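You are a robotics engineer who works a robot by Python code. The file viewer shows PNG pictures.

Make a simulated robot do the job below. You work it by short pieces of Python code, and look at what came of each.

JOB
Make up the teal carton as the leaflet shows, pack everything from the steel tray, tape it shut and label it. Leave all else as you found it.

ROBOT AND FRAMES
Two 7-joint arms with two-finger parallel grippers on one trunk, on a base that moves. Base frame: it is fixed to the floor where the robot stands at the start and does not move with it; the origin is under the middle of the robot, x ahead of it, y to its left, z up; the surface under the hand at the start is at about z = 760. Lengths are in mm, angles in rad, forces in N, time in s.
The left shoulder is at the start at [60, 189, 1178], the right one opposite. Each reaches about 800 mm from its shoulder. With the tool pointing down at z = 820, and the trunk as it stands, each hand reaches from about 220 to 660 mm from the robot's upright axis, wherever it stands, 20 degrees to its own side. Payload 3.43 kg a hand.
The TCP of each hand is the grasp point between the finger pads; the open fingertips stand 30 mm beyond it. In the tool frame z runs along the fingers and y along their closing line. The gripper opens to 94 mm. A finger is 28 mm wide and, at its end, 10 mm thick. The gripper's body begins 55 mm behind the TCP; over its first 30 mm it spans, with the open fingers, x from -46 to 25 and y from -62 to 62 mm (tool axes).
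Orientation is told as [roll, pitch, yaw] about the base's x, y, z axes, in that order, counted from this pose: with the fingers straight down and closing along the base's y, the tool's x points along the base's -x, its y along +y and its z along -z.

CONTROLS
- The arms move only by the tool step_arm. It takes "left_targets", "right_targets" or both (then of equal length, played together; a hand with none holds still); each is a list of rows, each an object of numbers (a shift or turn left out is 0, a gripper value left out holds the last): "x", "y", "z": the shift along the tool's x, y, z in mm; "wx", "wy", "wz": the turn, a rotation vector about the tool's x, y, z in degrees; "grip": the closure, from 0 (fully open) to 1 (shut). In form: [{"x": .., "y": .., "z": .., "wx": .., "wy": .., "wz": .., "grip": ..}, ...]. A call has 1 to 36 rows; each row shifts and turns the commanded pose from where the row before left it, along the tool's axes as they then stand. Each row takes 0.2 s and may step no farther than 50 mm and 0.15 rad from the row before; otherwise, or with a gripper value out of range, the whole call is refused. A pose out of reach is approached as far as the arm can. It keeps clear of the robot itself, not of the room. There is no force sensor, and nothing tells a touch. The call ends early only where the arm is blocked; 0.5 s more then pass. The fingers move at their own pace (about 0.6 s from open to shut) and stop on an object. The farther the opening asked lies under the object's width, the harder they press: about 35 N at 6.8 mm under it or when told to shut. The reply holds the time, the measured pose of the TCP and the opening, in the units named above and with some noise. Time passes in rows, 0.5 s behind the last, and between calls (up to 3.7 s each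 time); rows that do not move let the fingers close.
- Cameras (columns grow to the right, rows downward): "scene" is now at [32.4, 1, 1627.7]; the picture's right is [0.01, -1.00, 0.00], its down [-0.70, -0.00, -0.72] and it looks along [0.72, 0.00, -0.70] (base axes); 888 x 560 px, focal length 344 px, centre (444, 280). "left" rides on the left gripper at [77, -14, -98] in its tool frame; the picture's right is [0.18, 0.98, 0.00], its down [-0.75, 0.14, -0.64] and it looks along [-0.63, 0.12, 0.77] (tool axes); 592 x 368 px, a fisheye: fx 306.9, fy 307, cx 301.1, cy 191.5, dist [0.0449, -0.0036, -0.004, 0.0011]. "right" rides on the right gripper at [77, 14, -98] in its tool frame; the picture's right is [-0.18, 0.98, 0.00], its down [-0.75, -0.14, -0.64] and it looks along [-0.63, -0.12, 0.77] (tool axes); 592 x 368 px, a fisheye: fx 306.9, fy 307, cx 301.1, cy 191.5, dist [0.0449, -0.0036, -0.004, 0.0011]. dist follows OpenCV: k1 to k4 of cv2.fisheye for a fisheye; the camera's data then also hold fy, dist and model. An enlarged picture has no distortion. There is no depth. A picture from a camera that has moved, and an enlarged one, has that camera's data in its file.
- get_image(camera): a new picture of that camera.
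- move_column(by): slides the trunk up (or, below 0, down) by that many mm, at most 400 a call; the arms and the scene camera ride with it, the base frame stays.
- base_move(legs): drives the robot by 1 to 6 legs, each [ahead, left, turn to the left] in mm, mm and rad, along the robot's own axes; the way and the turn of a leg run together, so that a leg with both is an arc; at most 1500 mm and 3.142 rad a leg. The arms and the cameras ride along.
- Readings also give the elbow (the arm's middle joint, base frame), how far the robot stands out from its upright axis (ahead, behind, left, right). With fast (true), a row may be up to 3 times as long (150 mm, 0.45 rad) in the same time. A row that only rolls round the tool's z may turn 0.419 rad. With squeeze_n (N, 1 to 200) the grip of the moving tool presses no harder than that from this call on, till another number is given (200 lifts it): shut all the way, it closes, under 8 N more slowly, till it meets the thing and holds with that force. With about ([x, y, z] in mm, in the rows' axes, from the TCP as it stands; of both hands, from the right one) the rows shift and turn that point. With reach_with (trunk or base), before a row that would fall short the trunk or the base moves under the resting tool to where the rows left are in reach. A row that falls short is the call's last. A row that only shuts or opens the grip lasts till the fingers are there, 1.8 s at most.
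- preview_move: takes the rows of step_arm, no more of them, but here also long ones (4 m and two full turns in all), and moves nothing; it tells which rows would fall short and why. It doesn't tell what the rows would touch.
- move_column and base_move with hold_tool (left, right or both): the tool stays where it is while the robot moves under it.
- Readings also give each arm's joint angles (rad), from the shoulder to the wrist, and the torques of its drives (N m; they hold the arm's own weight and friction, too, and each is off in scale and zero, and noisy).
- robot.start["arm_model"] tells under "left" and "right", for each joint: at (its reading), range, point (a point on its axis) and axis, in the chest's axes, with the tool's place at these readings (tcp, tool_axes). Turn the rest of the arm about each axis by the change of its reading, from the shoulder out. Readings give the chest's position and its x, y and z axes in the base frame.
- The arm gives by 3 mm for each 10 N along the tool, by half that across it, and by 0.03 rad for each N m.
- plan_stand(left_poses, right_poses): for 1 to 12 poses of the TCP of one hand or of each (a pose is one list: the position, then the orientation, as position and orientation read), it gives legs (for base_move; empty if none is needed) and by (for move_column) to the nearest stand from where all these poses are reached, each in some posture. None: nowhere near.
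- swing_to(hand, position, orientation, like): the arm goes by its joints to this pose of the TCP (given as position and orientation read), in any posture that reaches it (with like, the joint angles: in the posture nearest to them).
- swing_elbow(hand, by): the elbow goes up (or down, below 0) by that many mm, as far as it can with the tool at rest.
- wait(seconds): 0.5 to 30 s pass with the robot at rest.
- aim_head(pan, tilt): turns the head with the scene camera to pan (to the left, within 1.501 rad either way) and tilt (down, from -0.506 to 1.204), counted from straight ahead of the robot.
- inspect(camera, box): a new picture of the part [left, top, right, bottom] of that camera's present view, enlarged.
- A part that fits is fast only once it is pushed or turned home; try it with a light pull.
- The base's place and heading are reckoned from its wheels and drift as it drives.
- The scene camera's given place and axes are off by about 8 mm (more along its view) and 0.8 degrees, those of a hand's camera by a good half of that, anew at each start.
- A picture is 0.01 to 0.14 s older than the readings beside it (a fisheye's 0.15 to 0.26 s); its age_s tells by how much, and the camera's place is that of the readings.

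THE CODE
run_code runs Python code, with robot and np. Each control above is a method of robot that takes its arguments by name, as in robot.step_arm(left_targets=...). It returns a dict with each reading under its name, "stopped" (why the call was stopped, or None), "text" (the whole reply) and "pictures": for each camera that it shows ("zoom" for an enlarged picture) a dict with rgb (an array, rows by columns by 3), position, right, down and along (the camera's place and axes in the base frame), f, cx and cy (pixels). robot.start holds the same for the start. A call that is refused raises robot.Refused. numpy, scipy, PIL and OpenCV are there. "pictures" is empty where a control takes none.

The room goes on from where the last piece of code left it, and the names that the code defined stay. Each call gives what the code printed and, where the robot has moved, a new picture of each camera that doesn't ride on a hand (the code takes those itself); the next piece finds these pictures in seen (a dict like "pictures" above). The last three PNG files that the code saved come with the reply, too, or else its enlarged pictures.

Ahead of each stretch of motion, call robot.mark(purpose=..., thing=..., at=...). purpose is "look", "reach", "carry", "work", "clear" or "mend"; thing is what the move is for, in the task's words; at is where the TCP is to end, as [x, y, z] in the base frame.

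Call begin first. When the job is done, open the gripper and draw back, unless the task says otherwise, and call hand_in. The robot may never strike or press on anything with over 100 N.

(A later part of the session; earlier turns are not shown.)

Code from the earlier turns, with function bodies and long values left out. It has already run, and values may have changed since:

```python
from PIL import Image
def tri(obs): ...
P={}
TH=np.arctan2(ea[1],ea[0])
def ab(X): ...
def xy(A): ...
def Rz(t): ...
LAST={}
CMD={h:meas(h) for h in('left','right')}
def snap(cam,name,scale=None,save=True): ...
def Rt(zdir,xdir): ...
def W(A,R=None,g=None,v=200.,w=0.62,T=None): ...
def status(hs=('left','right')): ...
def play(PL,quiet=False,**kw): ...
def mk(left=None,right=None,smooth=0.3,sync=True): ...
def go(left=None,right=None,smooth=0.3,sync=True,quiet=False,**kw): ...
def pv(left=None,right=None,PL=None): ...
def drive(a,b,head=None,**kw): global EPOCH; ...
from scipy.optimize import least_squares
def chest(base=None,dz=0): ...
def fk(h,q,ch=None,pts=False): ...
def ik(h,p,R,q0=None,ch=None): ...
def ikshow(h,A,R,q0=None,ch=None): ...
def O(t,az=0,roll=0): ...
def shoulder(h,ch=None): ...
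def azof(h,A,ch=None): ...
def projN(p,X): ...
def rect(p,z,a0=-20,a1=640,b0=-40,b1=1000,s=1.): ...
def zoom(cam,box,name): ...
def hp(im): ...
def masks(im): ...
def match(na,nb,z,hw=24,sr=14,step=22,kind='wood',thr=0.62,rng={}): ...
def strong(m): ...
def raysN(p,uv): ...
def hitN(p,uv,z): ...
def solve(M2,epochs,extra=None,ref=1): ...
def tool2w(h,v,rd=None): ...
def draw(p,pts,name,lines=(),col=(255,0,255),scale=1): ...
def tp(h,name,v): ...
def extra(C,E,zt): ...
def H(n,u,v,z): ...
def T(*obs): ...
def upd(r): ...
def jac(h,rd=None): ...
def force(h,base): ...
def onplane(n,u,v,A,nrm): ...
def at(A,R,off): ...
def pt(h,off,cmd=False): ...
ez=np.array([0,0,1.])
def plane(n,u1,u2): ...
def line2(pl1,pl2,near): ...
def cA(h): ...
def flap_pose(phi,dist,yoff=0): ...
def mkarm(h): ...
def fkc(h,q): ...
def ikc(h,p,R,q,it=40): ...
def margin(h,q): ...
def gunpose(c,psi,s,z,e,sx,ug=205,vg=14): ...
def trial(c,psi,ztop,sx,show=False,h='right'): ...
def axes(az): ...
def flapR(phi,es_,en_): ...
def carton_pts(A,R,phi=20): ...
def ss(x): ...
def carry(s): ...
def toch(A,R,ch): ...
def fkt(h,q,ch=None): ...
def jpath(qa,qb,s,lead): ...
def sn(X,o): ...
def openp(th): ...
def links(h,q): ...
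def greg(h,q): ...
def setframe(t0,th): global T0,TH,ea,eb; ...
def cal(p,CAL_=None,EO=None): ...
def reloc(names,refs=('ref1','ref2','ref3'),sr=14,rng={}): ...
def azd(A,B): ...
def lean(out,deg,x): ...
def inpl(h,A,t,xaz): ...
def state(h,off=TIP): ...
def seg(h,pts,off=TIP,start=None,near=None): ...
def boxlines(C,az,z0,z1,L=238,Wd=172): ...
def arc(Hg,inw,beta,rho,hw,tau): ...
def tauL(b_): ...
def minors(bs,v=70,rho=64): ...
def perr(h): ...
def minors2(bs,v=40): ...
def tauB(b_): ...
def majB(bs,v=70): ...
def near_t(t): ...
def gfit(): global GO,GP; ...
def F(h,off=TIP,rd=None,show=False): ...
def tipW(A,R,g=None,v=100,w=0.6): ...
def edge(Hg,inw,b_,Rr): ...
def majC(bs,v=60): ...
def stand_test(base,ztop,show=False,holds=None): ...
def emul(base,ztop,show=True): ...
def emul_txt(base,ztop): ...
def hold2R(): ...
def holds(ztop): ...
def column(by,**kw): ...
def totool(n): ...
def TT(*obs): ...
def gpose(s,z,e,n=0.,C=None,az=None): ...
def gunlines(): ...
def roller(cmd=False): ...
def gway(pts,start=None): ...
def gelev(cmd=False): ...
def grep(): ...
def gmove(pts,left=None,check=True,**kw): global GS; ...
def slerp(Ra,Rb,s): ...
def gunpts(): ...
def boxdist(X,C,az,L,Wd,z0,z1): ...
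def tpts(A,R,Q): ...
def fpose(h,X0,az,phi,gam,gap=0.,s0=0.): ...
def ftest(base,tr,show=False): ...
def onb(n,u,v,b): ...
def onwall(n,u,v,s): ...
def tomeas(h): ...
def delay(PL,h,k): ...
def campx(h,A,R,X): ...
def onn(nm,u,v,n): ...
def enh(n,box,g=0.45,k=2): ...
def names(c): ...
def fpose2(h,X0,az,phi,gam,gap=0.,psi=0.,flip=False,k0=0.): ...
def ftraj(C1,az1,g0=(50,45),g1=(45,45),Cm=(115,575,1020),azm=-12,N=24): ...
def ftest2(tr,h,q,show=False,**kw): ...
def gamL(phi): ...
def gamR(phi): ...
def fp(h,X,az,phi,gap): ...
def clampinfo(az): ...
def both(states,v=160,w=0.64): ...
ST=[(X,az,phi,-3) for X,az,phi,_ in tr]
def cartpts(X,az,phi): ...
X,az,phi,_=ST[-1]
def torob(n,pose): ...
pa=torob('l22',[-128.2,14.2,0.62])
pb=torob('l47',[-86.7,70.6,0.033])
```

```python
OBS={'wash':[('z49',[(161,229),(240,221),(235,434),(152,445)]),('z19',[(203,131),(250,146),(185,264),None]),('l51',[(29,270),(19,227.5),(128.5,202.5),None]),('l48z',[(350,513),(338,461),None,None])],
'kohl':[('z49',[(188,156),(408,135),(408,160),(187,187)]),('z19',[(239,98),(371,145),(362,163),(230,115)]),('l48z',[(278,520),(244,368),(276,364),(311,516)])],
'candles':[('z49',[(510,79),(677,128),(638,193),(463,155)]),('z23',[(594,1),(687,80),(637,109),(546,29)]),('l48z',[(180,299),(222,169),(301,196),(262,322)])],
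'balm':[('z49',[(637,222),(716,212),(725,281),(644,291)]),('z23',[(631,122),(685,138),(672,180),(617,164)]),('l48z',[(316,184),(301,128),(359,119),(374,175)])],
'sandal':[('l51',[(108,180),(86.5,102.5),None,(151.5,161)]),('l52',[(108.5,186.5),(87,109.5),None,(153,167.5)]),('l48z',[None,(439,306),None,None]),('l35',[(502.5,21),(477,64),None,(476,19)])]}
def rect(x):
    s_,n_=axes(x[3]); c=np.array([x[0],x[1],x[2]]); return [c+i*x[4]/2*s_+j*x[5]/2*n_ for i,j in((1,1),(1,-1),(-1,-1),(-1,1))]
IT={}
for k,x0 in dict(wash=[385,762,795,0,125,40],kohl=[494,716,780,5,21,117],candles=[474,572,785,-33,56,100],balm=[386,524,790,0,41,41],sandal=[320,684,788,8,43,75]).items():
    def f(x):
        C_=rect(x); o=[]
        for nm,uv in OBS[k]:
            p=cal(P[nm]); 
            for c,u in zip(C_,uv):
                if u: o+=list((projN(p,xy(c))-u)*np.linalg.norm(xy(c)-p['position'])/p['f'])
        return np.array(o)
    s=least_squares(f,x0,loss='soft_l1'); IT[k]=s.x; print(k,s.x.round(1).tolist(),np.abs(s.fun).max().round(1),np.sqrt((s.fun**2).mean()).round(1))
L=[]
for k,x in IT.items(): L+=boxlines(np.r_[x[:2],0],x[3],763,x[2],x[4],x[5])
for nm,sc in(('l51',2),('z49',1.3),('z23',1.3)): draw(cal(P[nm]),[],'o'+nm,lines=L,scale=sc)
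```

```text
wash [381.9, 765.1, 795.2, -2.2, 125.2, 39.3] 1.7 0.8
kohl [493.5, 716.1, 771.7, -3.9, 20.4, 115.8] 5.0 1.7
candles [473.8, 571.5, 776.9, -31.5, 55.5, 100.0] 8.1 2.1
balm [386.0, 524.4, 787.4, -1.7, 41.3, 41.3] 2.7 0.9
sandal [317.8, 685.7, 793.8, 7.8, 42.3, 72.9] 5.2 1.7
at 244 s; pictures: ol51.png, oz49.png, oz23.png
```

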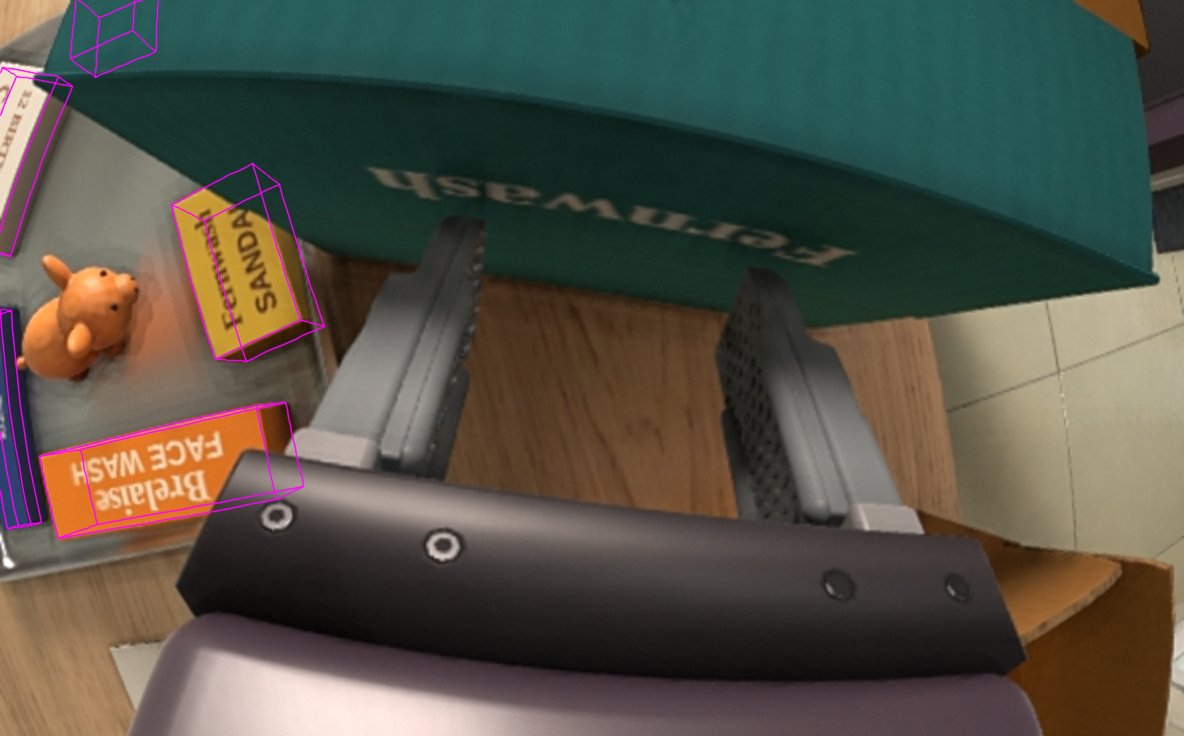

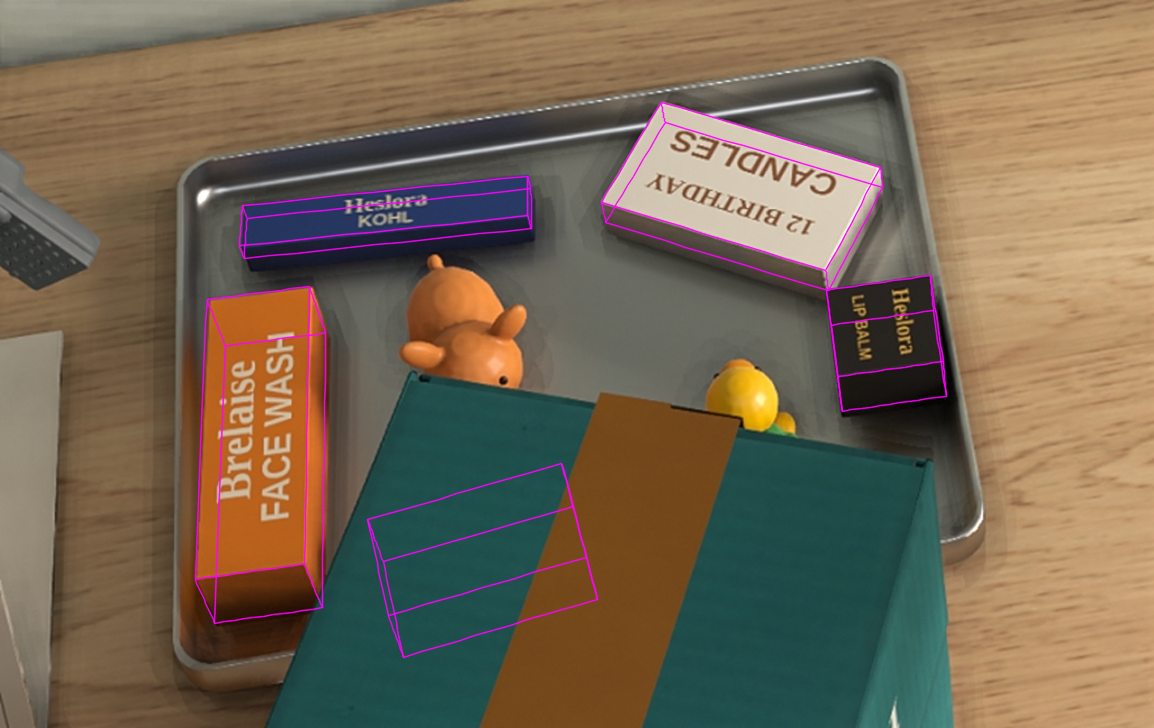

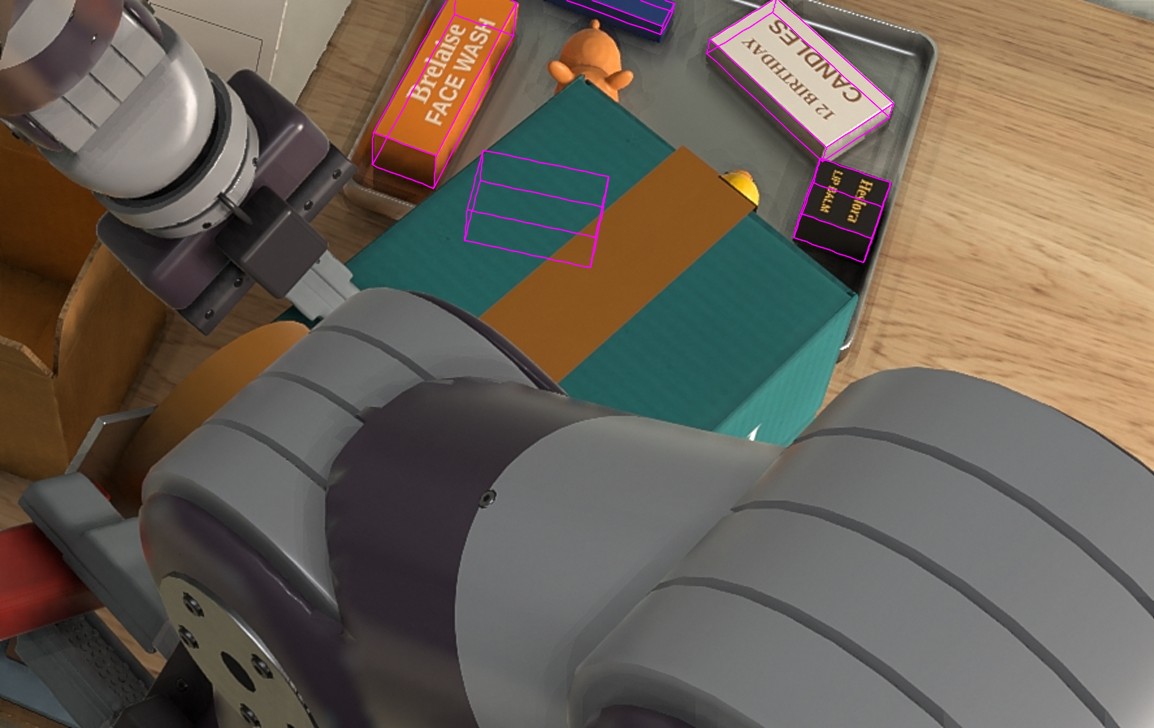

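```python
CC=np.array([133.,600,0]); AZ=-27.; es,en=axes(AZ); ZF=768.
def dirv(az): return axes(az)[0]
def Rl(xaz,tx=0.,ty=0.):
    "tool down, camera toward xaz; wrist leaned toward +x by tx, toward the left of x by ty (deg)"
    x,l=axes(xaz); up=ez+np.tan(np.radians(tx))*x+np.tan(np.radians(ty))*l; return Rt(-up,x)
def cpt(s,n,z): return CC+s*es+n*en+z*ez
KEY=[('right','candles g',[468,570,800],Rl(58,-20)),('right','candles p',cpt(60,-26,806),Rl(153,0,-12)),
('left','wash g',[380,765,805],Rl(178)),('left','wash p',cpt(50,33,815),Rl(153,0,18)),
('right','sandal g',[328,686,800],Rl(8,15)),('right','sandal p',cpt(-82,0,804),Rl(-27,15)),
('left','kohl g',[480,716,797],Rl(86,0,12)),('left','kohl p',cpt(50,-17,825),Rl(153)),
('right','balm g',[386,524,800],Rl(-92)),('right','balm p',cpt(-40,17,806),Rl(-27)),
('left','pig g',[420,686,800],Rl(195)),('left','pig p',cpt(-22,-17,806),Rl(153,-8)),
('right','duck g',[340,580,800],Rl(0)),('right','duck p',cpt(-40,17,806),Rl(-27))]
def ikbest(h,A,R,ch):
    best=None
    for j7 in(-2.2,0,2.2):
        q,er,J=ikc(h,*toch(np.array(A,float),R,ch),np.array([0,1.1,.3,1.3,0,.5,j7]),30); m=(margin(h,q)-[0,0,0,.3,0,0,0]).min() if er<1 else -1
        if q[5]<0: m=min(m,0.01)
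        if best is None or m>best[0]: best=(m,q,J)
    return best
for base in [(-160,610,1206,0),(-160,610,1270,0),(-150,580,1240,0),(-170,640,1240,-0.15)]:
    ch=chest(base); print(base)
    for h,nm,A,R in KEY:
        m,q,J=ikbest(h,A,R,ch); m2,q2,_=ikbest(h,np.array(A)+[0,0,185],R,ch); print('  ',nm,round(m,2),q.round(2).tolist(),round(m2,2),q2[4:].round(2).tolist())
```

```text
(-160, 610, 1206, 0)
   candles g 0.3 [-0.17, 1.67, -0.02, 0.64, 0.43, 0.66, 1.98] 0.22 [0.39, 0.74, 2.03]
   candles p 0.68 [-0.51, 0.9, 0.66, 1.51, -0.43, 0.28, 1.41] 0.37 [-0.21, 0.59, 1.17]
   wash g 0.42 [-0.07, 1.31, 0.19, 1.1, 0.0, 0.54, 0.03] 0.2 [0.0, 0.76, 0.03]
   wash p 0.59 [-0.75, 1.0, 0.47, 1.54, -0.96, 0.37, 1.22] 0.36 [-0.56, 0.59, 0.77]
   sandal g -1 [-0.51, 1.8, -0.2, 0.58, 0.1, 0.94, -2.82] -1 [0.1, 0.94, -2.81]
   sandal p 0.25 [-0.74, 0.49, 1.4, 1.13, 0.85, 0.33, -2.76] 0.36 [0.56, 0.47, -2.45]
   kohl g 0.26 [-0.15, 1.69, -0.03, 0.59, -0.02, 0.68, -1.48] 0.2 [-0.02, 0.76, -1.48]
   kohl p 0.66 [-0.72, 0.93, 0.47, 1.61, 0.01, 0.13, 0.23] 0.38 [0.0, 0.48, 0.24]
   balm g 0.35 [-0.21, 1.39, 0.14, 1.0, 0.0, 0.61, -1.33] 0.16 [0.0, 0.8, -1.33]
   balm p 0.29 [-0.8, 0.73, 0.9, 1.51, 1.7, 0.0, 2.71] 0.2 [0.0, 0.29, -1.88]
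   pig g 0.17 [-0.21, 1.57, 0.02, 0.77, 0.0, 0.79, 0.47] 0.03 [0.0, 0.93, 0.47]
   pig p 0.69 [-0.75, 0.86, 0.69, 1.57, 0.26, 0.15, 0.02] 0.26 [0.09, 0.47, 0.2]
   duck g 0.21 [-0.35, 1.28, 0.23, 1.15, 0.0, 0.49, -2.8] 0.21 [0.0, 0.71, -2.8]
   duck p 0.29 [-0.8, 0.73, 0.9, 1.51, 1.7, 0.0, 2.71] 0.2 [0.0, 0.29, -1.88]
(-160, 610, 1270, 0)
   candles g -1 [-0.17, 2.16, -0.27, 0.19, 0.34, 0.83, -2.98] 0.29 [0.43, 0.67, 1.98]
   candles p 0.73 [-0.51, 1.17, 0.54, 1.4, -0.53, 0.23, 1.51] 0.48 [-0.25, 0.48, 1.22]
   wash g 0.41 [-0.07, 1.54, 0.14, 0.91, 0.0, 0.55, 0.03] 0.31 [0.0, 0.65, 0.03]
   wash p 0.61 [-0.75, 1.2, 0.48, 1.36, -1.02, 0.35, 1.29] 0.46 [-0.66, 0.5, 0.89]
   sandal g -1 [-0.51, 2.12, -0.27, 0.22, 0.09, 0.94, -2.8] -1 [0.1, 0.94, -2.82]
   sandal p 0.26 [-0.74, 1.02, 0.85, 1.37, 1.6, 0.25, 2.75] 0.44 [0.66, 0.41, -2.56]
   kohl g -1 [-0.15, 2.18, -0.3, 0.16, -0.02, 0.89, -1.48] 0.28 [-0.02, 0.68, -1.48]
   kohl p 0.81 [-0.72, 1.15, 0.45, 1.46, 0.02, 0.08, 0.23] 0.45 [0.0, 0.33, 0.24]
   balm g 0.32 [-0.21, 1.64, 0.08, 0.79, 0.0, 0.64, -1.33] 0.26 [0.0, 0.7, -1.33]
   balm p 0.29 [-0.8, 0.91, 1.02, 1.22, 1.7, 0.0, 2.71] 0.26 [0.01, 0.11, -1.88]
   pig g -1 [-0.21, 1.99, -0.2, 0.4, 0.0, 0.94, 0.47] 0.12 [0.0, 0.84, 0.47]
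   pig p 0.85 [-0.75, 1.1, 0.66, 1.42, 0.36, 0.11, -0.08] 0.37 [0.13, 0.32, 0.15]
   duck g 0.21 [-0.35, 1.51, 0.19, 0.96, 0.0, 0.49, -2.8] 0.21 [0.0, 0.6, -2.8]
   duck p 0.29 [-0.8, 0.91, 1.02, 1.22, 1.7, 0.0, 2.71] 0.26 [0.01, 0.11, -1.88]
(-150, 580, 1240, 0)
   candles g 0.14 [-0.23, 1.86, -0.1, 0.47, 0.39, 0.7, 2.08] 0.3 [0.41, 0.66, 2.06]
   candles p 0.71 [-0.6, 1.1, 0.5, 1.5, -0.4, 0.25, 1.48] 0.41 [-0.19, 0.55, 1.25]
   wash g 0.47 [-0.01, 1.39, 0.2, 1.06, 0.0, 0.49, -0.03] 0.3 [0.0, 0.66, -0.03]
   wash p 0.63 [-0.71, 1.01, 0.64, 1.45, -1.21, 0.33, 1.44] 0.43 [-0.69, 0.49, 0.88]
   sandal g -1 [-0.57, 2.01, -0.25, 0.33, 0.11, 0.94, -2.75] -1 [0.11, 0.94, -2.76]
   sandal p 0.27 [-0.84, 0.65, 1.39, 0.95, 0.86, 0.34, -2.67] 0.49 [0.63, 0.44, -2.42]
   kohl g 0.24 [-0.09, 1.75, -0.03, 0.58, -0.01, 0.63, -1.54] 0.31 [-0.01, 0.65, -1.54]
   kohl p 0.67 [-0.67, 0.99, 0.54, 1.59, 0.06, 0.02, 0.13] 0.33 [0.0, 0.33, 0.19]
   balm g 0.36 [-0.27, 1.5, 0.13, 0.91, 0.0, 0.6, -1.26] 0.23 [0.0, 0.73, -1.26]
   balm p 0.28 [-0.89, 0.91, 0.8, 1.43, 1.78, 0.0, 2.72] 0.28 [0.0, 0.23, -1.79]
   pig g 0.24 [-0.16, 1.62, 0.04, 0.76, 0.0, 0.72, 0.42] 0.15 [0.0, 0.81, 0.42]
   pig p 0.8 [-0.7, 0.88, 0.86, 1.46, 0.41, 0.08, -0.19] 0.24 [0.1, 0.32, 0.12]
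   duck g 0.27 [-0.41, 1.4, 0.21, 1.04, 0.0, 0.49, -2.73] 0.27 [0.0, 0.65, -2.73]
   duck p 0.28 [-0.89, 0.91, 0.8, 1.43, 1.78, 0.0, 2.72] 0.28 [0.0, 0.23, -1.79]
(-170, 640, 1240, -0.15)
   candles g -1 [-0.26, 1.96, -0.19, 0.37, 0.39, 0.78, -2.98] 0.05 [0.35, 0.91, 2.06]
   candles p 0.66 [-0.55, 1.13, 0.46, 1.45, -0.47, 0.3, 1.34] 0.43 [-0.26, 0.53, 1.12]
   wash g 0.49 [0.04, 1.37, 0.22, 1.09, 0.0, 0.47, 0.08] 0.31 [0.0, 0.65, 0.08]
   wash p 0.59 [-0.67, 1.11, 0.48, 1.45, -0.94, 0.37, 1.27] 0.41 [-0.6, 0.54, 0.89]
   sandal g -1 [-0.59, 1.87, -0.19, 0.45, 0.09, 0.94, -2.87] -1 [0.08, 0.94, -2.86]
   sandal p 0.22 [-0.75, 0.68, 1.34, 0.99, 0.72, 0.35, -2.78] 0.43 [0.53, 0.46, -2.57]
   kohl g 0.25 [-0.04, 1.75, -0.02, 0.58, -0.04, 0.63, -1.42] 0.31 [-0.04, 0.65, -1.42]
   kohl p 0.74 [-0.64, 1.05, 0.46, 1.53, 0.01, 0.1, 0.31] 0.41 [0.0, 0.4, 0.31]
   balm g 0.13 [-0.3, 1.73, -0.04, 0.63, 0.0, 0.83, -1.39] 0.09 [0.0, 0.87, -1.39]
   balm p 0.31 [-0.81, 0.9, 0.83, 1.42, 1.57, 0.0, 2.7] 0.28 [0.0, 0.23, -2.02]
   pig g 0.22 [-0.11, 1.64, 0.03, 0.74, 0.0, 0.74, 0.52] 0.14 [0.0, 0.82, 0.52]
   pig p 0.81 [-0.68, 0.94, 0.76, 1.43, 0.34, 0.15, 0.02] 0.32 [0.13, 0.38, 0.23]
   duck g 0.14 [-0.43, 1.51, 0.12, 0.89, 0.0, 0.62, -2.87] 0.14 [0.0, 0.74, -2.87]
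   duck p 0.31 [-0.81, 0.9, 0.83, 1.42, 1.57, 0.0, 2.7] 0.28 [0.0, 0.23, -2.02]
at 244 s; pictures: none, as the robot has not moved
```

```python
def hpts(h,wd=20.):
    sg=-1 if h=='left' else 1
    Q=[[x,s*y,z] for x in(-14,14) for s in(-1,1) for y,z in((wd/2,30),(wd/2+10,30),(wd/2+17,8),(wd/2+18,-25),(wd/2+18,-52))]
    Q+=[[x,y,z] for x in(-25,0,25) for y in(-62,-30,0,30,62) for z in(-55,-72)]+[[x,y,z] for x in(-29,29) for y in(-55,0,55) for z in(-85,-115)]
    Q+=[[-49,y,z] for y in(-20,20) for z in(-55,-80,-105)]+[[x,sg*14+y,z] for x,z in((96,-100),(80,-80),(75,-118)) for y in(-17,17)]
    Q+=[[r*np.cos(t),r*np.sin(t),z] for t in np.arange(12)*np.pi/6 for r,z in((42,-130),(45,-160),(48,-200),(52,-235))]
    return np.array(Q,float)
def obst(X,skip=()):
    B_={'teal':(CC,AZ,246,177,700,949),'brown':(np.array([105,960,0]),0,190,225,700,935),'leaf':(np.array([370,1050,0]),0,190,405,700,1135),'gun':(np.array([145,255,0]),0,135,315,700,826),'tray':(np.array([404,646,0]),0,240,312,700,808),'table':(np.array([306,840,0]),0,612,1700,600,761),'shelf':(np.array([500,1000,0]),0,225,2000,1335,1800)}
    d={k:boxdist(X,*b) for k,b in B_.items() if k not in skip}; k=min(d,key=d.get); return round(d[k]),k
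def jway(h,q0,q1,lead=None,bump=None,N=12,end=None,start=None):
    out=[]; lead=lead or [(0,1)]*7
    d0=np.zeros(3) if start is None else start-fkt(h,q0)[0]
    for s in np.linspace(0,1,N+1)[1:]:
        A,R=fkt(h,jpath(np.array(q0),np.array(q1),s,lead)); A=A+d0*(1-s)
        if bump is not None: A=A+np.array([np.interp(s,[b[0] for b in bump],[b[1][j] for b in bump]) for j in range(3)])
        out.append((A,R))
    if end is not None: out[-1]=end
    return out
def qnow(h): return np.array(LAST[h+'_joint angles'])
def ikn(h,A,R,q=None,it=20,ch=None): 
    q,er,_=ikc(h,*toch(np.array(A,float),R,ch or chest()),qnow(h) if q is None else np.array(q,float),it)
    if er>1: print('IK err',h,round(er,1))
    return q
BASE3=(-150,590,1206,0); ch3=chest(BASE3)
qR1=ikn('right',[440,552,1010],Rl(58,-20),[-.2,1.2,.2,1,.4,.7,2.0],ch=ch3); qL1=ikn('left',[370,785,1035],Rl(178,3),[0,1,.2,1.1,0,.7,0],ch=ch3)
print(qR1.round(2).tolist(),qL1.round(2).tolist(),fkt('right',qR1)[0],fkt('left',qL1)[0])
X,az,phi,_=ST[-1]
rel={h:[fp(h,X-[0,0,2],az,phi,6),fp(h,X+[0,0,12],az,phi,26)] for h in CMD}
pathL=jway('left',ikn('left',*rel['left'][1]),qL1,lead=[(.55,1),(0,.6),(0,1),(0,.7),(.05,.68),(.15,1),(.1,1)],bump=[(0,[0,0,0]),(.3,[0,0,30]),(.6,[0,0,25]),(1,[0,0,0])],N=14)
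pathR=jway('right',ikn('right',*rel['right'][1]),qR1,lead=[(0,.6),(0,.7),(0,1),(0,1),(0,1),(0,1),(0,1)],N=14)
for h,p in(('left',pathL),('right',pathR)):
    q=ikn(h,*rel[h][1])
    for A,R in p:
        q=ikn(h,A,R,q,10); print(h[0],A.round(0),obst(tpts(A,R,hpts(h,60))),q[4:].round(2).tolist())
```

```text
[-0.18, 0.88, 0.19, 1.23, 0.43, 0.65, 2.0] [0.02, 0.64, 0.24, 1.5, 0.0, 0.72, -0.05] [ 231.   404.5 1008.7] [ 210.5  647.  1033.6]
l [218. 718. 907.] (-39, 'leaf') [-2.47, -1.33, 0.54]
l [263. 689. 978.] (-38, 'leaf') [-2.18, -1.33, 0.52]
l [ 327.  687. 1038.] (-27, 'leaf') [-1.9, -1.18, 0.49]
l [ 382.  708. 1100.] (-2, 'leaf') [-1.63, -1.0, 0.47]
l [ 419.  744. 1152.] (-5, 'leaf') [-1.36, -0.82, 0.44]
l [ 436.  789. 1194.] (1, 'leaf') [-1.09, -0.63, 0.41]
l [ 433.  832. 1222.] (18, 'leaf') [-0.82, -0.44, 0.38]
l [ 416.  852. 1238.] (31, 'shelf') [-0.56, -0.25, 0.35]
l [ 393.  826. 1200.] (36, 'leaf') [-0.29, -0.07, 0.33]
l [ 361.  784. 1140.] (15, 'leaf') [0.0, 0.07, 0.14]
l [ 332.  742. 1104.] (45, 'leaf') [0.0, 0.23, 0.09]
l [ 296.  705. 1073.] (79, 'leaf') [0.0, 0.39, 0.04]
l [ 255.  673. 1050.] (69, 'teal') [0.0, 0.54, -0.01]
l [ 210.  647. 1034.] (54, 'teal') [0.0, 0.7, -0.05]
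r [ 84. 458. 854.] (31, 'teal') [-0.49, -0.98, 2.34]
r [108. 438. 854.] (17, 'gun') [-0.42, -0.85, 2.32]
r [130. 419. 857.] (14, 'gun') [-0.34, -0.73, 2.29]
r [149. 401. 864.] (-6, 'gun') [-0.27, -0.61, 2.26]
r [166. 386. 873.] (-2, 'gun') [-0.2, -0.49, 2.23]
r [181. 372. 884.] (10, 'gun') [-0.13, -0.36, 2.21]
r [194. 362. 897.] (24, 'gun') [-0.06, -0.24, 2.18]
r [205. 355. 912.] (40, 'gun') [0.0, -0.12, 2.16]
r [214. 354. 929.] (58, 'gun') [0.06, 0.01, 2.15]
r [222. 358. 947.] (67, 'teal') [0.16, 0.14, 2.09]
r [225. 365. 959.] (58, 'teal') [0.23, 0.26, 2.07]
r [227. 376. 973.] (48, 'teal') [0.3, 0.39, 2.04]
r [229. 389. 989.] (39, 'teal') [0.37, 0.51, 2.01]
r [ 231.  405. 1009.] (43, 'teal') [0.44, 0.64, 1.99]
at 244 s; pictures: none, as the robot has not moved
```

```python
def jmulti(h,qs,N=16,ts=None,bump=None):
    from scipy.interpolate import PchipInterpolator
    qs=np.array(qs,float); 
    if ts is None: ts=np.r_[0,np.cumsum(np.linalg.norm(np.diff(qs,axis=0)*[2,2,2,2,1,1,1],axis=1))]; ts=ts/ts[-1]
    f=PchipInterpolator(ts,qs); return [fkt(h,f(s)) for s in np.linspace(0,1,N+1)[1:]]
qa=ikn('left',*rel['left'][1]); print(qa.round(2).tolist())
pathL=jmulti('left',[qa,[0.42,0.95,0.3,1.45,-2.25,-0.95,0.5],[0.33,0.62,0.45,1.8,-1.2,-0.5,0.35],[0.2,0.52,0.45,1.85,0,-0.2,0.15],[0.1,0.55,0.35,1.75,0,0.25,0.05],qL1],N=18)
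pathR=jway('right',ikn('right',*rel['right'][1]),qR1,lead=[(0,.6),(0,.5),(0,1),(0.2,1),(0,1),(0,1),(0,1)],bump=[(0,[0,0,0]),(.3,[0,-8,25]),(.6,[0,0,20]),(1,[0,0,0])],N=12)
for h,p in(('left',pathL),('right',pathR)):
    q=ikn(h,*rel[h][1])
    for A,R in p:
        q=ikn(h,A,R,q,10); print(h[0],A.round(0),obst(tpts(A,R,hpts(h,60))),q[4:].round(2).tolist())
```

```text
[0.44, 1.52, -0.01, 0.92, -2.55, -1.33, 0.53]
l [190. 725. 875.] (-24, 'leaf') [-2.54, -1.27, 0.53]
l [183. 718. 891.] (-21, 'leaf') [-2.5, -1.2, 0.53]
l [177. 710. 906.] (-7, 'teal') [-2.44, -1.13, 0.52]
l [173. 701. 919.] (-19, 'teal') [-2.36, -1.05, 0.51]
l [170. 694. 930.] (-30, 'teal') [-2.27, -0.97, 0.49]
l [170. 687. 939.] (-24, 'teal') [-2.16, -0.88, 0.48]
l [174. 679. 948.] (-29, 'teal') [-1.96, -0.79, 0.45]
l [181. 678. 954.] (-28, 'teal') [-1.72, -0.69, 0.41]
l [190. 685. 959.] (-23, 'teal') [-1.45, -0.59, 0.38]
l [202. 698. 966.] (-8, 'teal') [-1.2, -0.5, 0.35]
l [220. 716. 978.] (14, 'teal') [-0.88, -0.42, 0.33]
l [229. 734. 987.] (37, 'teal') [-0.49, -0.34, 0.3]
l [223. 742. 989.] (45, 'teal') [-0.14, -0.25, 0.22]
l [205. 731. 980.] (27, 'teal') [-0.0, -0.15, 0.15]
l [194. 705. 982.] (2, 'teal') [0.0, 0.1, 0.09]
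l [191. 683. 996.] (15, 'teal') [0.0, 0.35, 0.03]
l [ 196.  664. 1013.] (33, 'teal') [0.0, 0.55, -0.01]
l [ 210.  647. 1034.] (54, 'teal') [0.0, 0.73, -0.05]
r [ 68. 452. 858.] (30, 'gun') [-0.49, -0.95, 2.34]
r [ 74. 426. 862.] (18, 'gun') [-0.41, -0.79, 2.31]
r [ 95. 403. 874.] (3, 'gun') [-0.34, -0.64, 2.29]
r [124. 383. 890.] (17, 'gun') [-0.26, -0.49, 2.26]
r [151. 369. 906.] (33, 'gun') [-0.18, -0.35, 2.23]
r [174. 359. 925.] (53, 'gun') [-0.09, -0.2, 2.2]
r [186. 354. 934.] (63, 'gun') [0.01, -0.06, 2.16]
r [197. 355. 943.] (74, 'gun') [0.09, 0.08, 2.13]
r [207. 361. 954.] (65, 'teal') [0.18, 0.22, 2.09]
r [216. 372. 969.] (52, 'teal') [0.27, 0.36, 2.06]
r [224. 387. 987.] (39, 'teal') [0.35, 0.5, 2.02]
r [ 231.  405. 1009.] (43, 'teal') [0.44, 0.64, 1.98]
at 244 s; pictures: none, as the robot has not moved
```

```python
print(T(('z28',597,130),('z53',163,102)),T(('z33',222,130),('z53',222,335)),T(('z31',768,67),('z53',163,102)))
def obst(X,skip=()):
    B_={'teal':(CC,AZ,246,177,700,TEALZ),'brown':(np.array([105,960,0]),0,190,225,700,935),'gun':(np.array([145,255,0]),0,135,315,700,826),'tray':(np.array([404,646,0]),0,240,312,700,808),'table':(np.array([306,840,0]),0,612,1700,600,761),'shelf':(np.array([500,1000,0]),0,225,2000,1335,1800)}
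    d={k:boxdist(X,*b) for k,b in B_.items() if k not in skip}
    Y=X.copy(); Y[:,0]-=0.3*(X[:,2]-761); d['leaf']=boxdist(Y,np.array([375,1045,0]),0,190,405,700,1135)
    k=min(d,key=d.get); return round(d[k]),k
TEALZ=949
def bumped(p,b): 
    n=len(p); return [(A+np.array([np.interp((i+1)/n,[x[0] for x in b],[x[1][j] for x in b]) for j in range(3)]),R) for i,(A,R) in enumerate(p)]
pL=bumped(pathL,[(0,[0,0,0]),(.12,[-5,5,25]),(.3,[-5,25,60]),(.5,[-10,30,50]),(.7,[-20,0,25]),(.85,[0,5,30]),(1,[0,0,0])])
pR=bumped(pathR,[(0,[0,0,0]),(.15,[0,0,20]),(.3,[0,0,25]),(.6,[0,0,10]),(1,[0,0,0])])
for h,p in(('left',pL),('right',pR)):
    q=ikn(h,*rel[h][1])
    for A,R in [rel[h][1]]+p:
        q=ikn(h,A,R,q,10); print(h[0],A.round(0),obst(tpts(A,R,hpts(h,60))),q[4:].round(2).tolist())
```

```text
(array([ 450.5,  855.7, 1001.5]), [0.3, 0.3]) (array([305.6, 860.8, 716.8]), [1.4, 1.4]) (array([ 430.9,  848.7, 1017.9]), [0.8, 0.8])
l [198. 728. 859.] (4, 'brown') [-2.55, -1.33, 0.53]
l [187. 727. 887.] (9, 'brown') [-2.54, -1.27, 0.53]
l [178. 723. 914.] (2, 'brown') [-2.51, -1.2, 0.52]
l [172. 720. 940.] (0, 'teal') [-2.46, -1.15, 0.53]
l [168. 717. 964.] (3, 'teal') [-2.41, -1.1, 0.53]
l [165. 716. 986.] (9, 'teal') [-2.35, -1.04, 0.55]
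l [164. 713. 998.] (16, 'teal') [-2.26, -0.96, 0.56]
l [ 166.  706. 1003.] (21, 'teal') [-2.1, -0.86, 0.55]
l [ 172.  706. 1007.] (25, 'teal') [-1.89, -0.74, 0.55]
l [ 180.  715. 1009.] (27, 'teal') [-1.67, -0.62, 0.54]
l [ 190.  720. 1009.] (26, 'teal') [-1.39, -0.5, 0.5]
l [ 204.  729. 1014.] (37, 'teal') [-1.03, -0.4, 0.45]
l [ 210.  739. 1017.] (50, 'teal') [-0.58, -0.31, 0.37]
l [ 206.  743. 1015.] (53, 'teal') [-0.18, -0.21, 0.26]
l [ 196.  733. 1008.] (38, 'teal') [-0.05, -0.08, 0.19]
l [ 192.  709. 1012.] (31, 'teal') [0.02, 0.17, 0.05]
l [ 191.  686. 1018.] (37, 'teal') [0.0, 0.41, 0.02]
l [ 196.  666. 1024.] (44, 'teal') [0.0, 0.58, -0.02]
l [ 210.  647. 1034.] (54, 'teal') [0.0, 0.73, -0.05]
r [ 59. 477. 857.] (24, 'teal') [-0.56, -1.1, 2.37]
r [ 68. 452. 869.] (38, 'gun') [-0.49, -0.94, 2.35]
r [ 74. 426. 882.] (30, 'gun') [-0.42, -0.77, 2.33]
r [ 95. 403. 897.] (25, 'gun') [-0.36, -0.61, 2.31]
r [124. 383. 913.] (40, 'gun') [-0.28, -0.46, 2.28]
r [151. 369. 925.] (52, 'gun') [-0.19, -0.32, 2.25]
r [174. 359. 940.] (68, 'gun') [-0.1, -0.18, 2.21]
r [186. 354. 945.] (74, 'gun') [0.02, -0.04, 2.15]
r [197. 355. 951.] (76, 'teal') [0.07, 0.09, 2.15]
r [207. 361. 961.] (65, 'teal') [0.17, 0.23, 2.1]
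r [216. 372. 973.] (52, 'teal') [0.26, 0.37, 2.06]
r [224. 387. 989.] (40, 'teal') [0.35, 0.5, 2.02]
r [ 231.  405. 1009.] (43, 'teal') [0.44, 0.64, 1.99]
at 244 s; pictures: none, as the robot has not moved
```

```python
def obst(X,skip=()):
    B_={'teal':(CC,AZ,246,177,700,TEALZ),'brown':(np.array([105,960,0]),0,190,225,700,935),'gun':(np.array([145,255,0]),0,135,315,700,826),'tray':(np.array([404,646,0]),0,240,312,700,808),'table':(np.array([306,840,0]),0,612,1700,600,761),'shelf':(np.array([500,1000,0]),0,225,2000,1335,1800)}
    d={k:boxdist(X,*b) for k,b in B_.items() if k not in skip}
    Y=X.copy(); Y[:,0]-=0.55*(X[:,2]-761); d['leaf']=boxdist(Y,np.array([375,1045,0]),0,190,405,700,1035)
    k=min(d,key=d.get); return round(d[k]),k
pL=bumped(pathL,[(0,[0,0,0]),(.12,[14,10,25]),(.3,[14,34,62]),(.5,[0,32,50]),(.7,[-20,0,25]),(.85,[0,5,30]),(1,[0,0,0])])
print([obst(tpts(A,R,hpts('left',60))) for A,R in pL])
def ways(p,g0=None,g1=None,v=230,w=0.7): return [W(A,R,g=None if g1 is None else g0+(g1-g0)*(i+1)/len(p),v=v,w=w) for i,(A,R) in enumerate(p)]
gw=lambda mm:1-mm/94.
lw=[W(*rel['left'][0],v=40,T=.3),W(*rel['left'][1],v=80,T=.3)]+ways(pL,.35,gw(52))
rw=[W(*rel['right'][0],v=40,T=.3),W(*rel['right'][1],v=80,T=.3)]+ways(pR,.5,gw(72))
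PL=mk(left=lw,right=rw,sync=False); pv(PL=PL)
```

```text
[(15, 'brown'), (11, 'brown'), (10, 'brown'), (9, 'teal'), (25, 'teal'), (24, 'teal'), (23, 'teal'), (25, 'teal'), (27, 'teal'), (28, 'teal'), (38, 'teal'), (50, 'teal'), (53, 'teal'), (38, 'teal'), (31, 'teal'), (37, 'teal'), (44, 'teal'), (54, 'teal')]
rows 26 right hand would fall short: row 10, 11, 12, 13 (row 10: the arm can't take that pose from this posture; short by 17.0 mm and 0.087 rad; another posture of the arm reaches the last pose; with reach_with the robot looks for a place from which the rows are in reach)
at 244 s; pictures: scene
```

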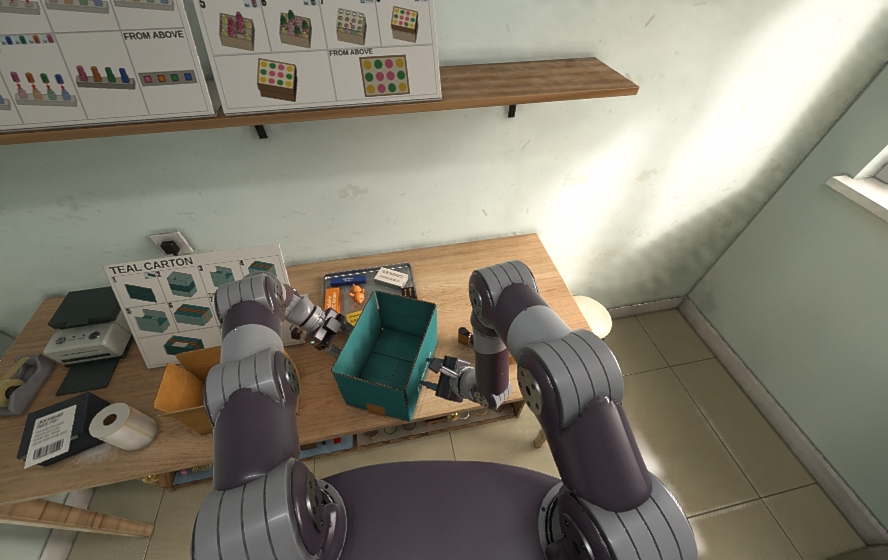

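```python
def jway2(h,q0,q1,lead,j5=None,N=12):
    out=[]
    for s in np.linspace(0,1,N+1)[1:]:
        q=jpath(np.array(q0),np.array(q1),s,lead)
        if j5: 
            t=np.interp(s,[0,j5[0],j5[1],1],[q0[4],0,0,q1[4]]); q[6]+=q[4]-t; q[4]=t
        out.append(fkt(h,q))
    return out
pathR=jway2('right',ikn('right',*rel['right'][1]),qR1,[(0,.6),(0,.5),(0,1),(0.2,1),(0,1),(0,1),(0,1)],j5=(.35,.8),N=14)
pR=bumped(pathR,[(0,[0,0,0]),(.15,[0,0,25]),(.3,[0,-5,45]),(.6,[0,0,28]),(1,[0,0,0])])
print([obst(tpts(A,R,hpts('right',60))) for A,R in pR])
rw=[W(*rel['right'][0],v=40,T=.3),W(*rel['right'][1],v=80,T=.3)]+ways(pR,.5,gw(72))
PL=mk(left=lw,right=rw,sync=False); pv(PL=PL)
```

```text
[(33, 'gun'), (22, 'gun'), (13, 'gun'), (27, 'gun'), (38, 'gun'), (50, 'gun'), (65, 'gun'), (70, 'gun'), (78, 'gun'), (74, 'teal'), (71, 'teal'), (61, 'teal'), (45, 'teal'), (43, 'teal')]
rows 26 every row is in reach
at 244 s; pictures: scene
```

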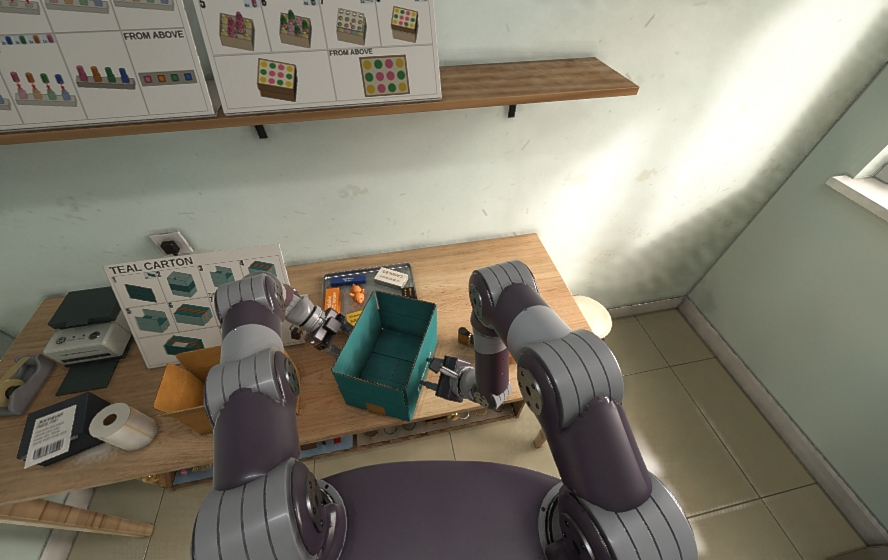

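```python
pL2=bumped(pL,[(0,[0,0,0]),(.75,[0,0,0]),(1,[0,0,-24])])
lw=[W(*rel['left'][0],v=40,T=.3),W(*rel['left'][1],v=80,T=.3)]+ways(pL2,.35,gw(52))
PL=mk(left=lw,right=rw,sync=False); pv(PL=PL)
robot.mark(purpose='clear',thing='teal carton',at=[float(v) for v in PL['right'][-1][0]])
play(PL)
zoom('scene',[280,260,490,440],'z56'); snap('scene','s56',save=False)
def ona(n,u,v,z): return H(n,u,v,z)
print('brackets',H('s56',258,127,1337),H('s56',512,106,1337),'edge',H('s56',300,112,1340))
```

```text
rows 26 every row is in reach
L [ 209.2  644.9 1006.8] err [-1.3 -2.1 -2.8] rot [ 0.4 -0.   0.1] w 52.5 q [0.01, 0.82, -0.03, 1.68, -0.01, 0.62, -0.04] tq [-0.02, -16.07, -8.38, -3.91, 0.13, -0.04, 0.02]
R [ 230.1  405.3 1009. ] err [-0.9  0.8  0.3] rot [-0.  -0.1 -0. ] w 72.4 q [-0.19, 0.92, 0.07, 1.34, 0.45, 0.62, 1.97] tq [-0.57, -13.58, -10.06, -4.51, 0.22, -0.11, -0.05]
brackets [ 411.7  779.1 1337. ] [ 413.4  253.5 1337. ] edge [ 459.4  701.7 1340. ]
at 250 s; pictures: scene, z56.png
```

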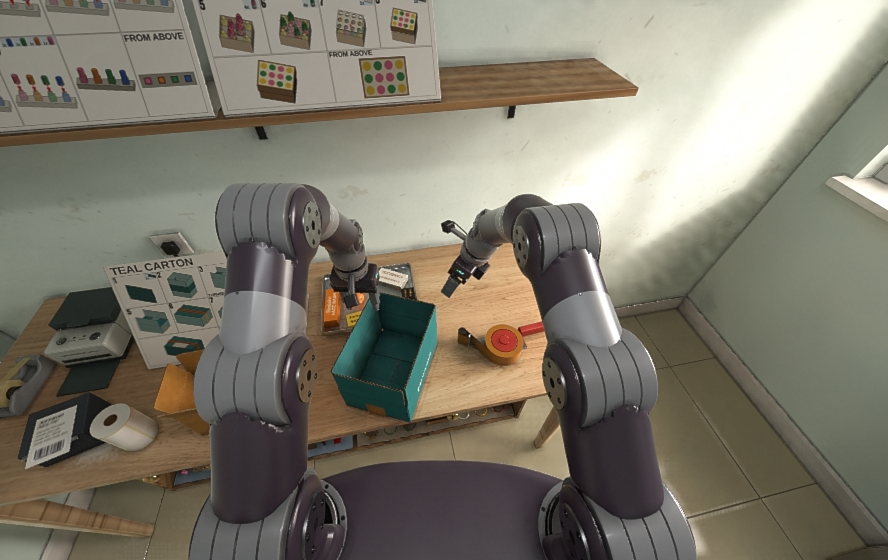

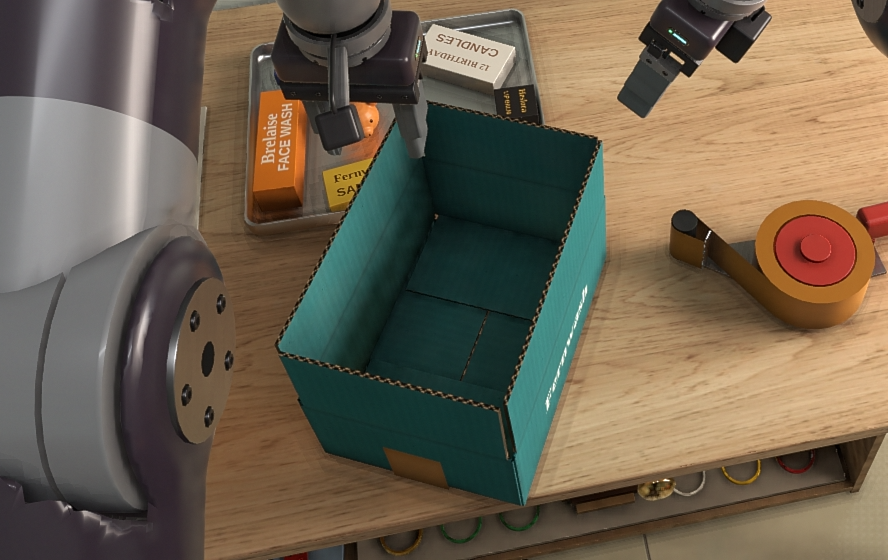

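```python
print('shelf corner',T(('s47',611,158),('s56',637,93),('s15',856,243)))
print('bracket',T(('s56',512,117),('s56',512,117)) if False else '')
Q=np.array([H('z56',u,v,946) for u,v in [(601,141),(503,410),(277,347)]]); print(Q.round(1).tolist(), [H('z56',u,v,761).round(1).tolist() for u,v in [(606,260),(524,504),(326,451)]])
for h in CMD:
    _,_,J,_=fkc(h,qnow(h)); print(h,[ab(ch3[1]@J[i]+ch3[0]).round(0).tolist() for i in(2,3,5)])
```

```text
shelf corner (array([ 408.6,  -43.1, 1345.5]), [2.4, 0.3, 2.6])
bracket 
[[202.4, 468.2, 946.0], [-8.9, 576.6, 946.0], [69.0, 727.4, 946.0]] [[199.5, 465.9, 761.0], [-9.4, 574.3, 761.0], [66.8, 730.5, 761.0]]
left [[24.0, 779.0, 1315.0], [161.0, 781.0, 1402.0], [357.0, 782.0, 1213.0]]
right [[32.0, 424.0, 1302.0], [181.0, 452.0, 1361.0], [398.0, 494.0, 1201.0]]
at 250 s; pictures: none, as the robot has not moved
```

```python
CC=np.array([134.3,598.2,0]); AZ=-27.2; es,en=axes(AZ)
robot.mark(purpose='reach',thing='things in the steel tray',at=[float(v) for v in xy([440,552,1010])])
drive(BASE3[0]-4,BASE3[1],TH); status()
zoom('scene',[330,330,560,470],'w57'); snap('left','l57',save=False); snap('left','l57'); snap('right','r57')
```

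```text
None base [-155.8  586.2    0. ] [84.9, 136.0, 0.243] out [644.0, 263.0, 262.0, 265.0]
L [ 362.3  781.2 1009.1] err [0. 0. 0.] rot [0. 0. 0.] w 52.5 q [0.01, 0.82, -0.03, 1.68, -0.01, 0.62, -0.04] tq [-0.57, -15.14, -8.24, -4.03, 0.03, -0.16, 0.02]
R [ 432.   551.6 1008.8] err [0. 0. 0.] rot [0. 0. 0.] w 72.4 q [-0.19, 0.92, 0.07, 1.34, 0.45, 0.62, 1.97] tq [-0.61, -13.12, -9.92, -4.6, 0.18, -0.16, 0.01]
at 252 s; pictures: scene, w57.png, l57.png, r57.png
```

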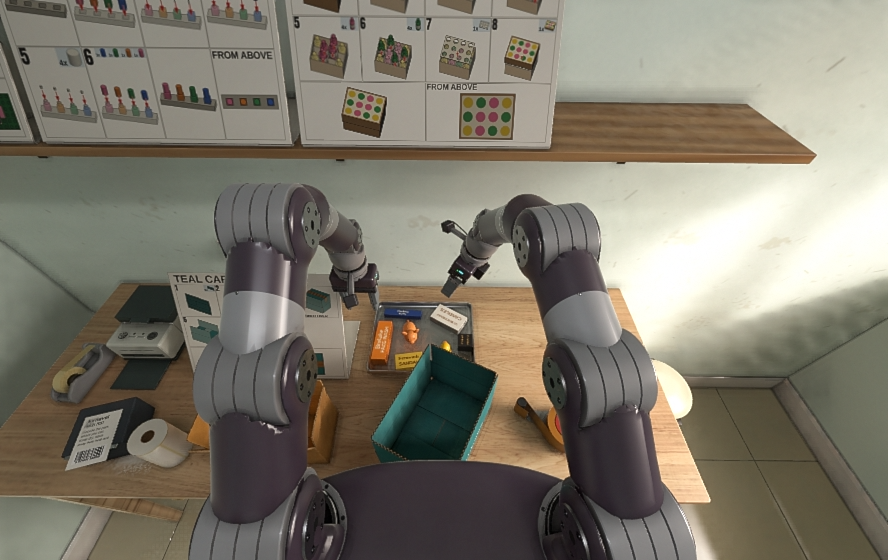

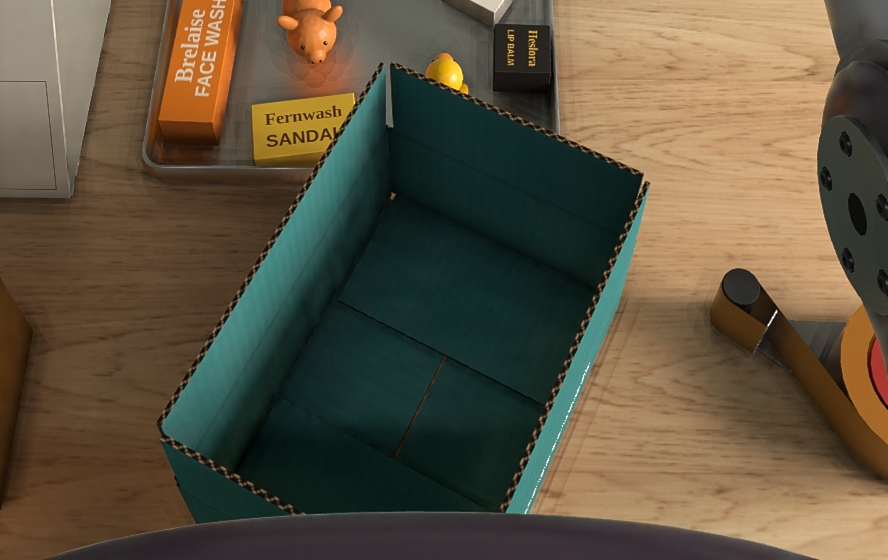

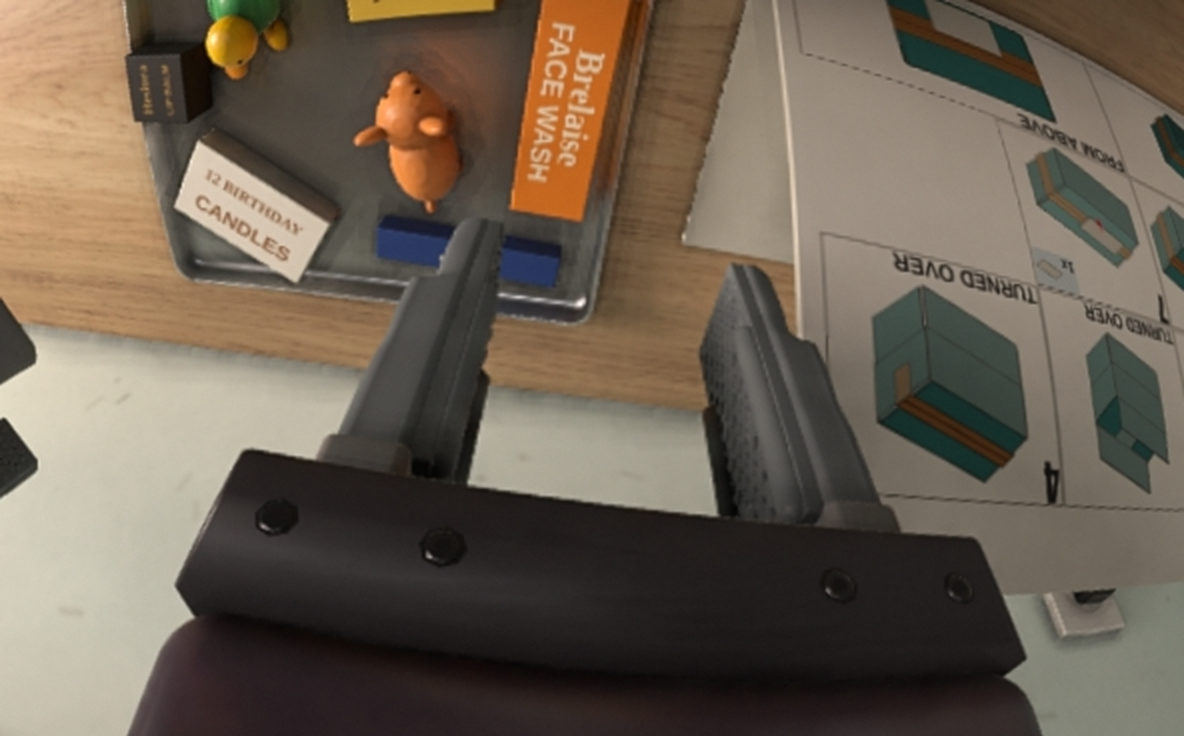

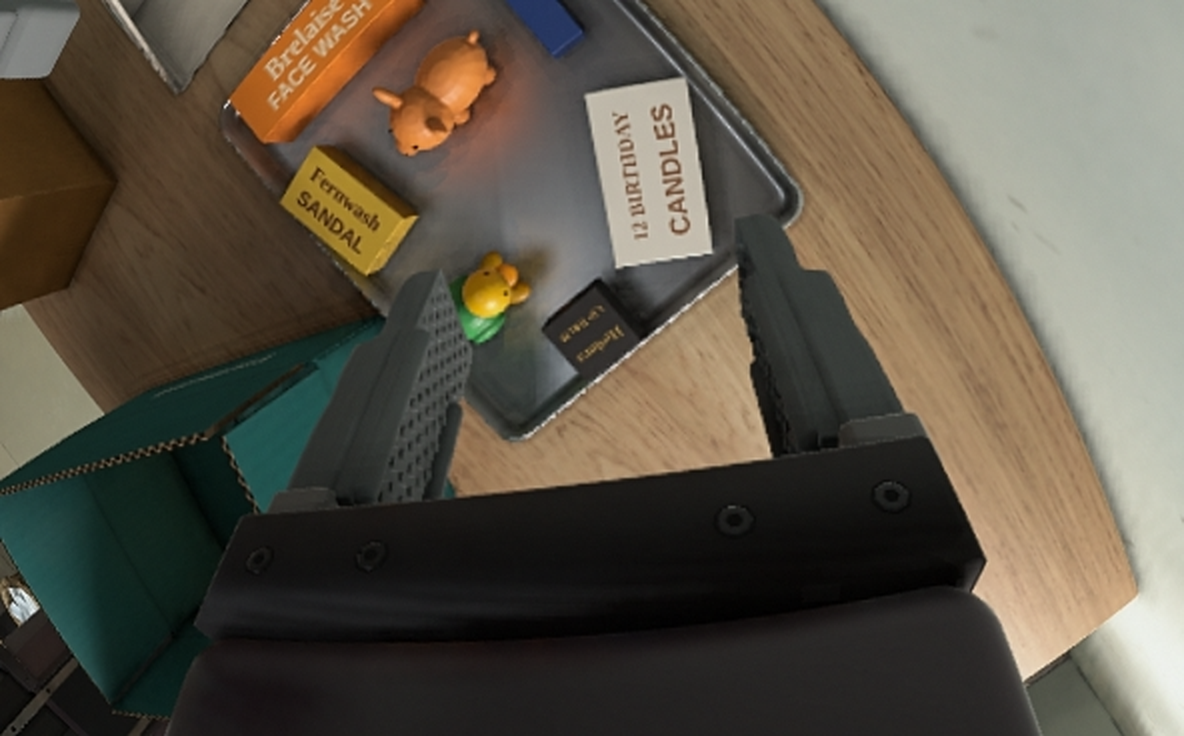

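```python
zoom('scene',[460,280,580,410],'w58'); reloc(['w58','w57'],sr=18)
zoom('scene',[360,295,480,380],'z58'); zoom('right',[100,0,380,230],'r58z'); zoom('left',[50,0,340,170],'l58z')
```

```text
Traceback (most recent call last):
  File "code182", line 1, in <module>
    zoom('scene',[460,280,580,410],'w58'); reloc(['w58','w57'],sr=18)
                                           ~~~~~^^^^^^^^^^^^^^^^^^^^^
  File "code57", line 21, in reloc
    for m in match(r_,n,ZT,hw=20,sr=sr if it==0 else 5,step=18,thr=0.65,rng=rng):
             ~~~~~^^^^^^^^^^^^^^^^^^^^^^^^^^^^^^^^^^^^^^^^^^^^^^^^^^^^^^^^^^^^^^
  File "code19", line 14, in match
    pa,pb=cal(P[na]),cal(P[nb]); A,X=rect(pa,z,**rng); B,_=rect(pb,z,**rng); ha,hb=hp(A),hp(B); out=[]
                                     ~~~~^^^^^^^^^^^^
TypeError: rect() takes 1 positional argument but 2 were given
at 252 s; pictures: w58.png
```

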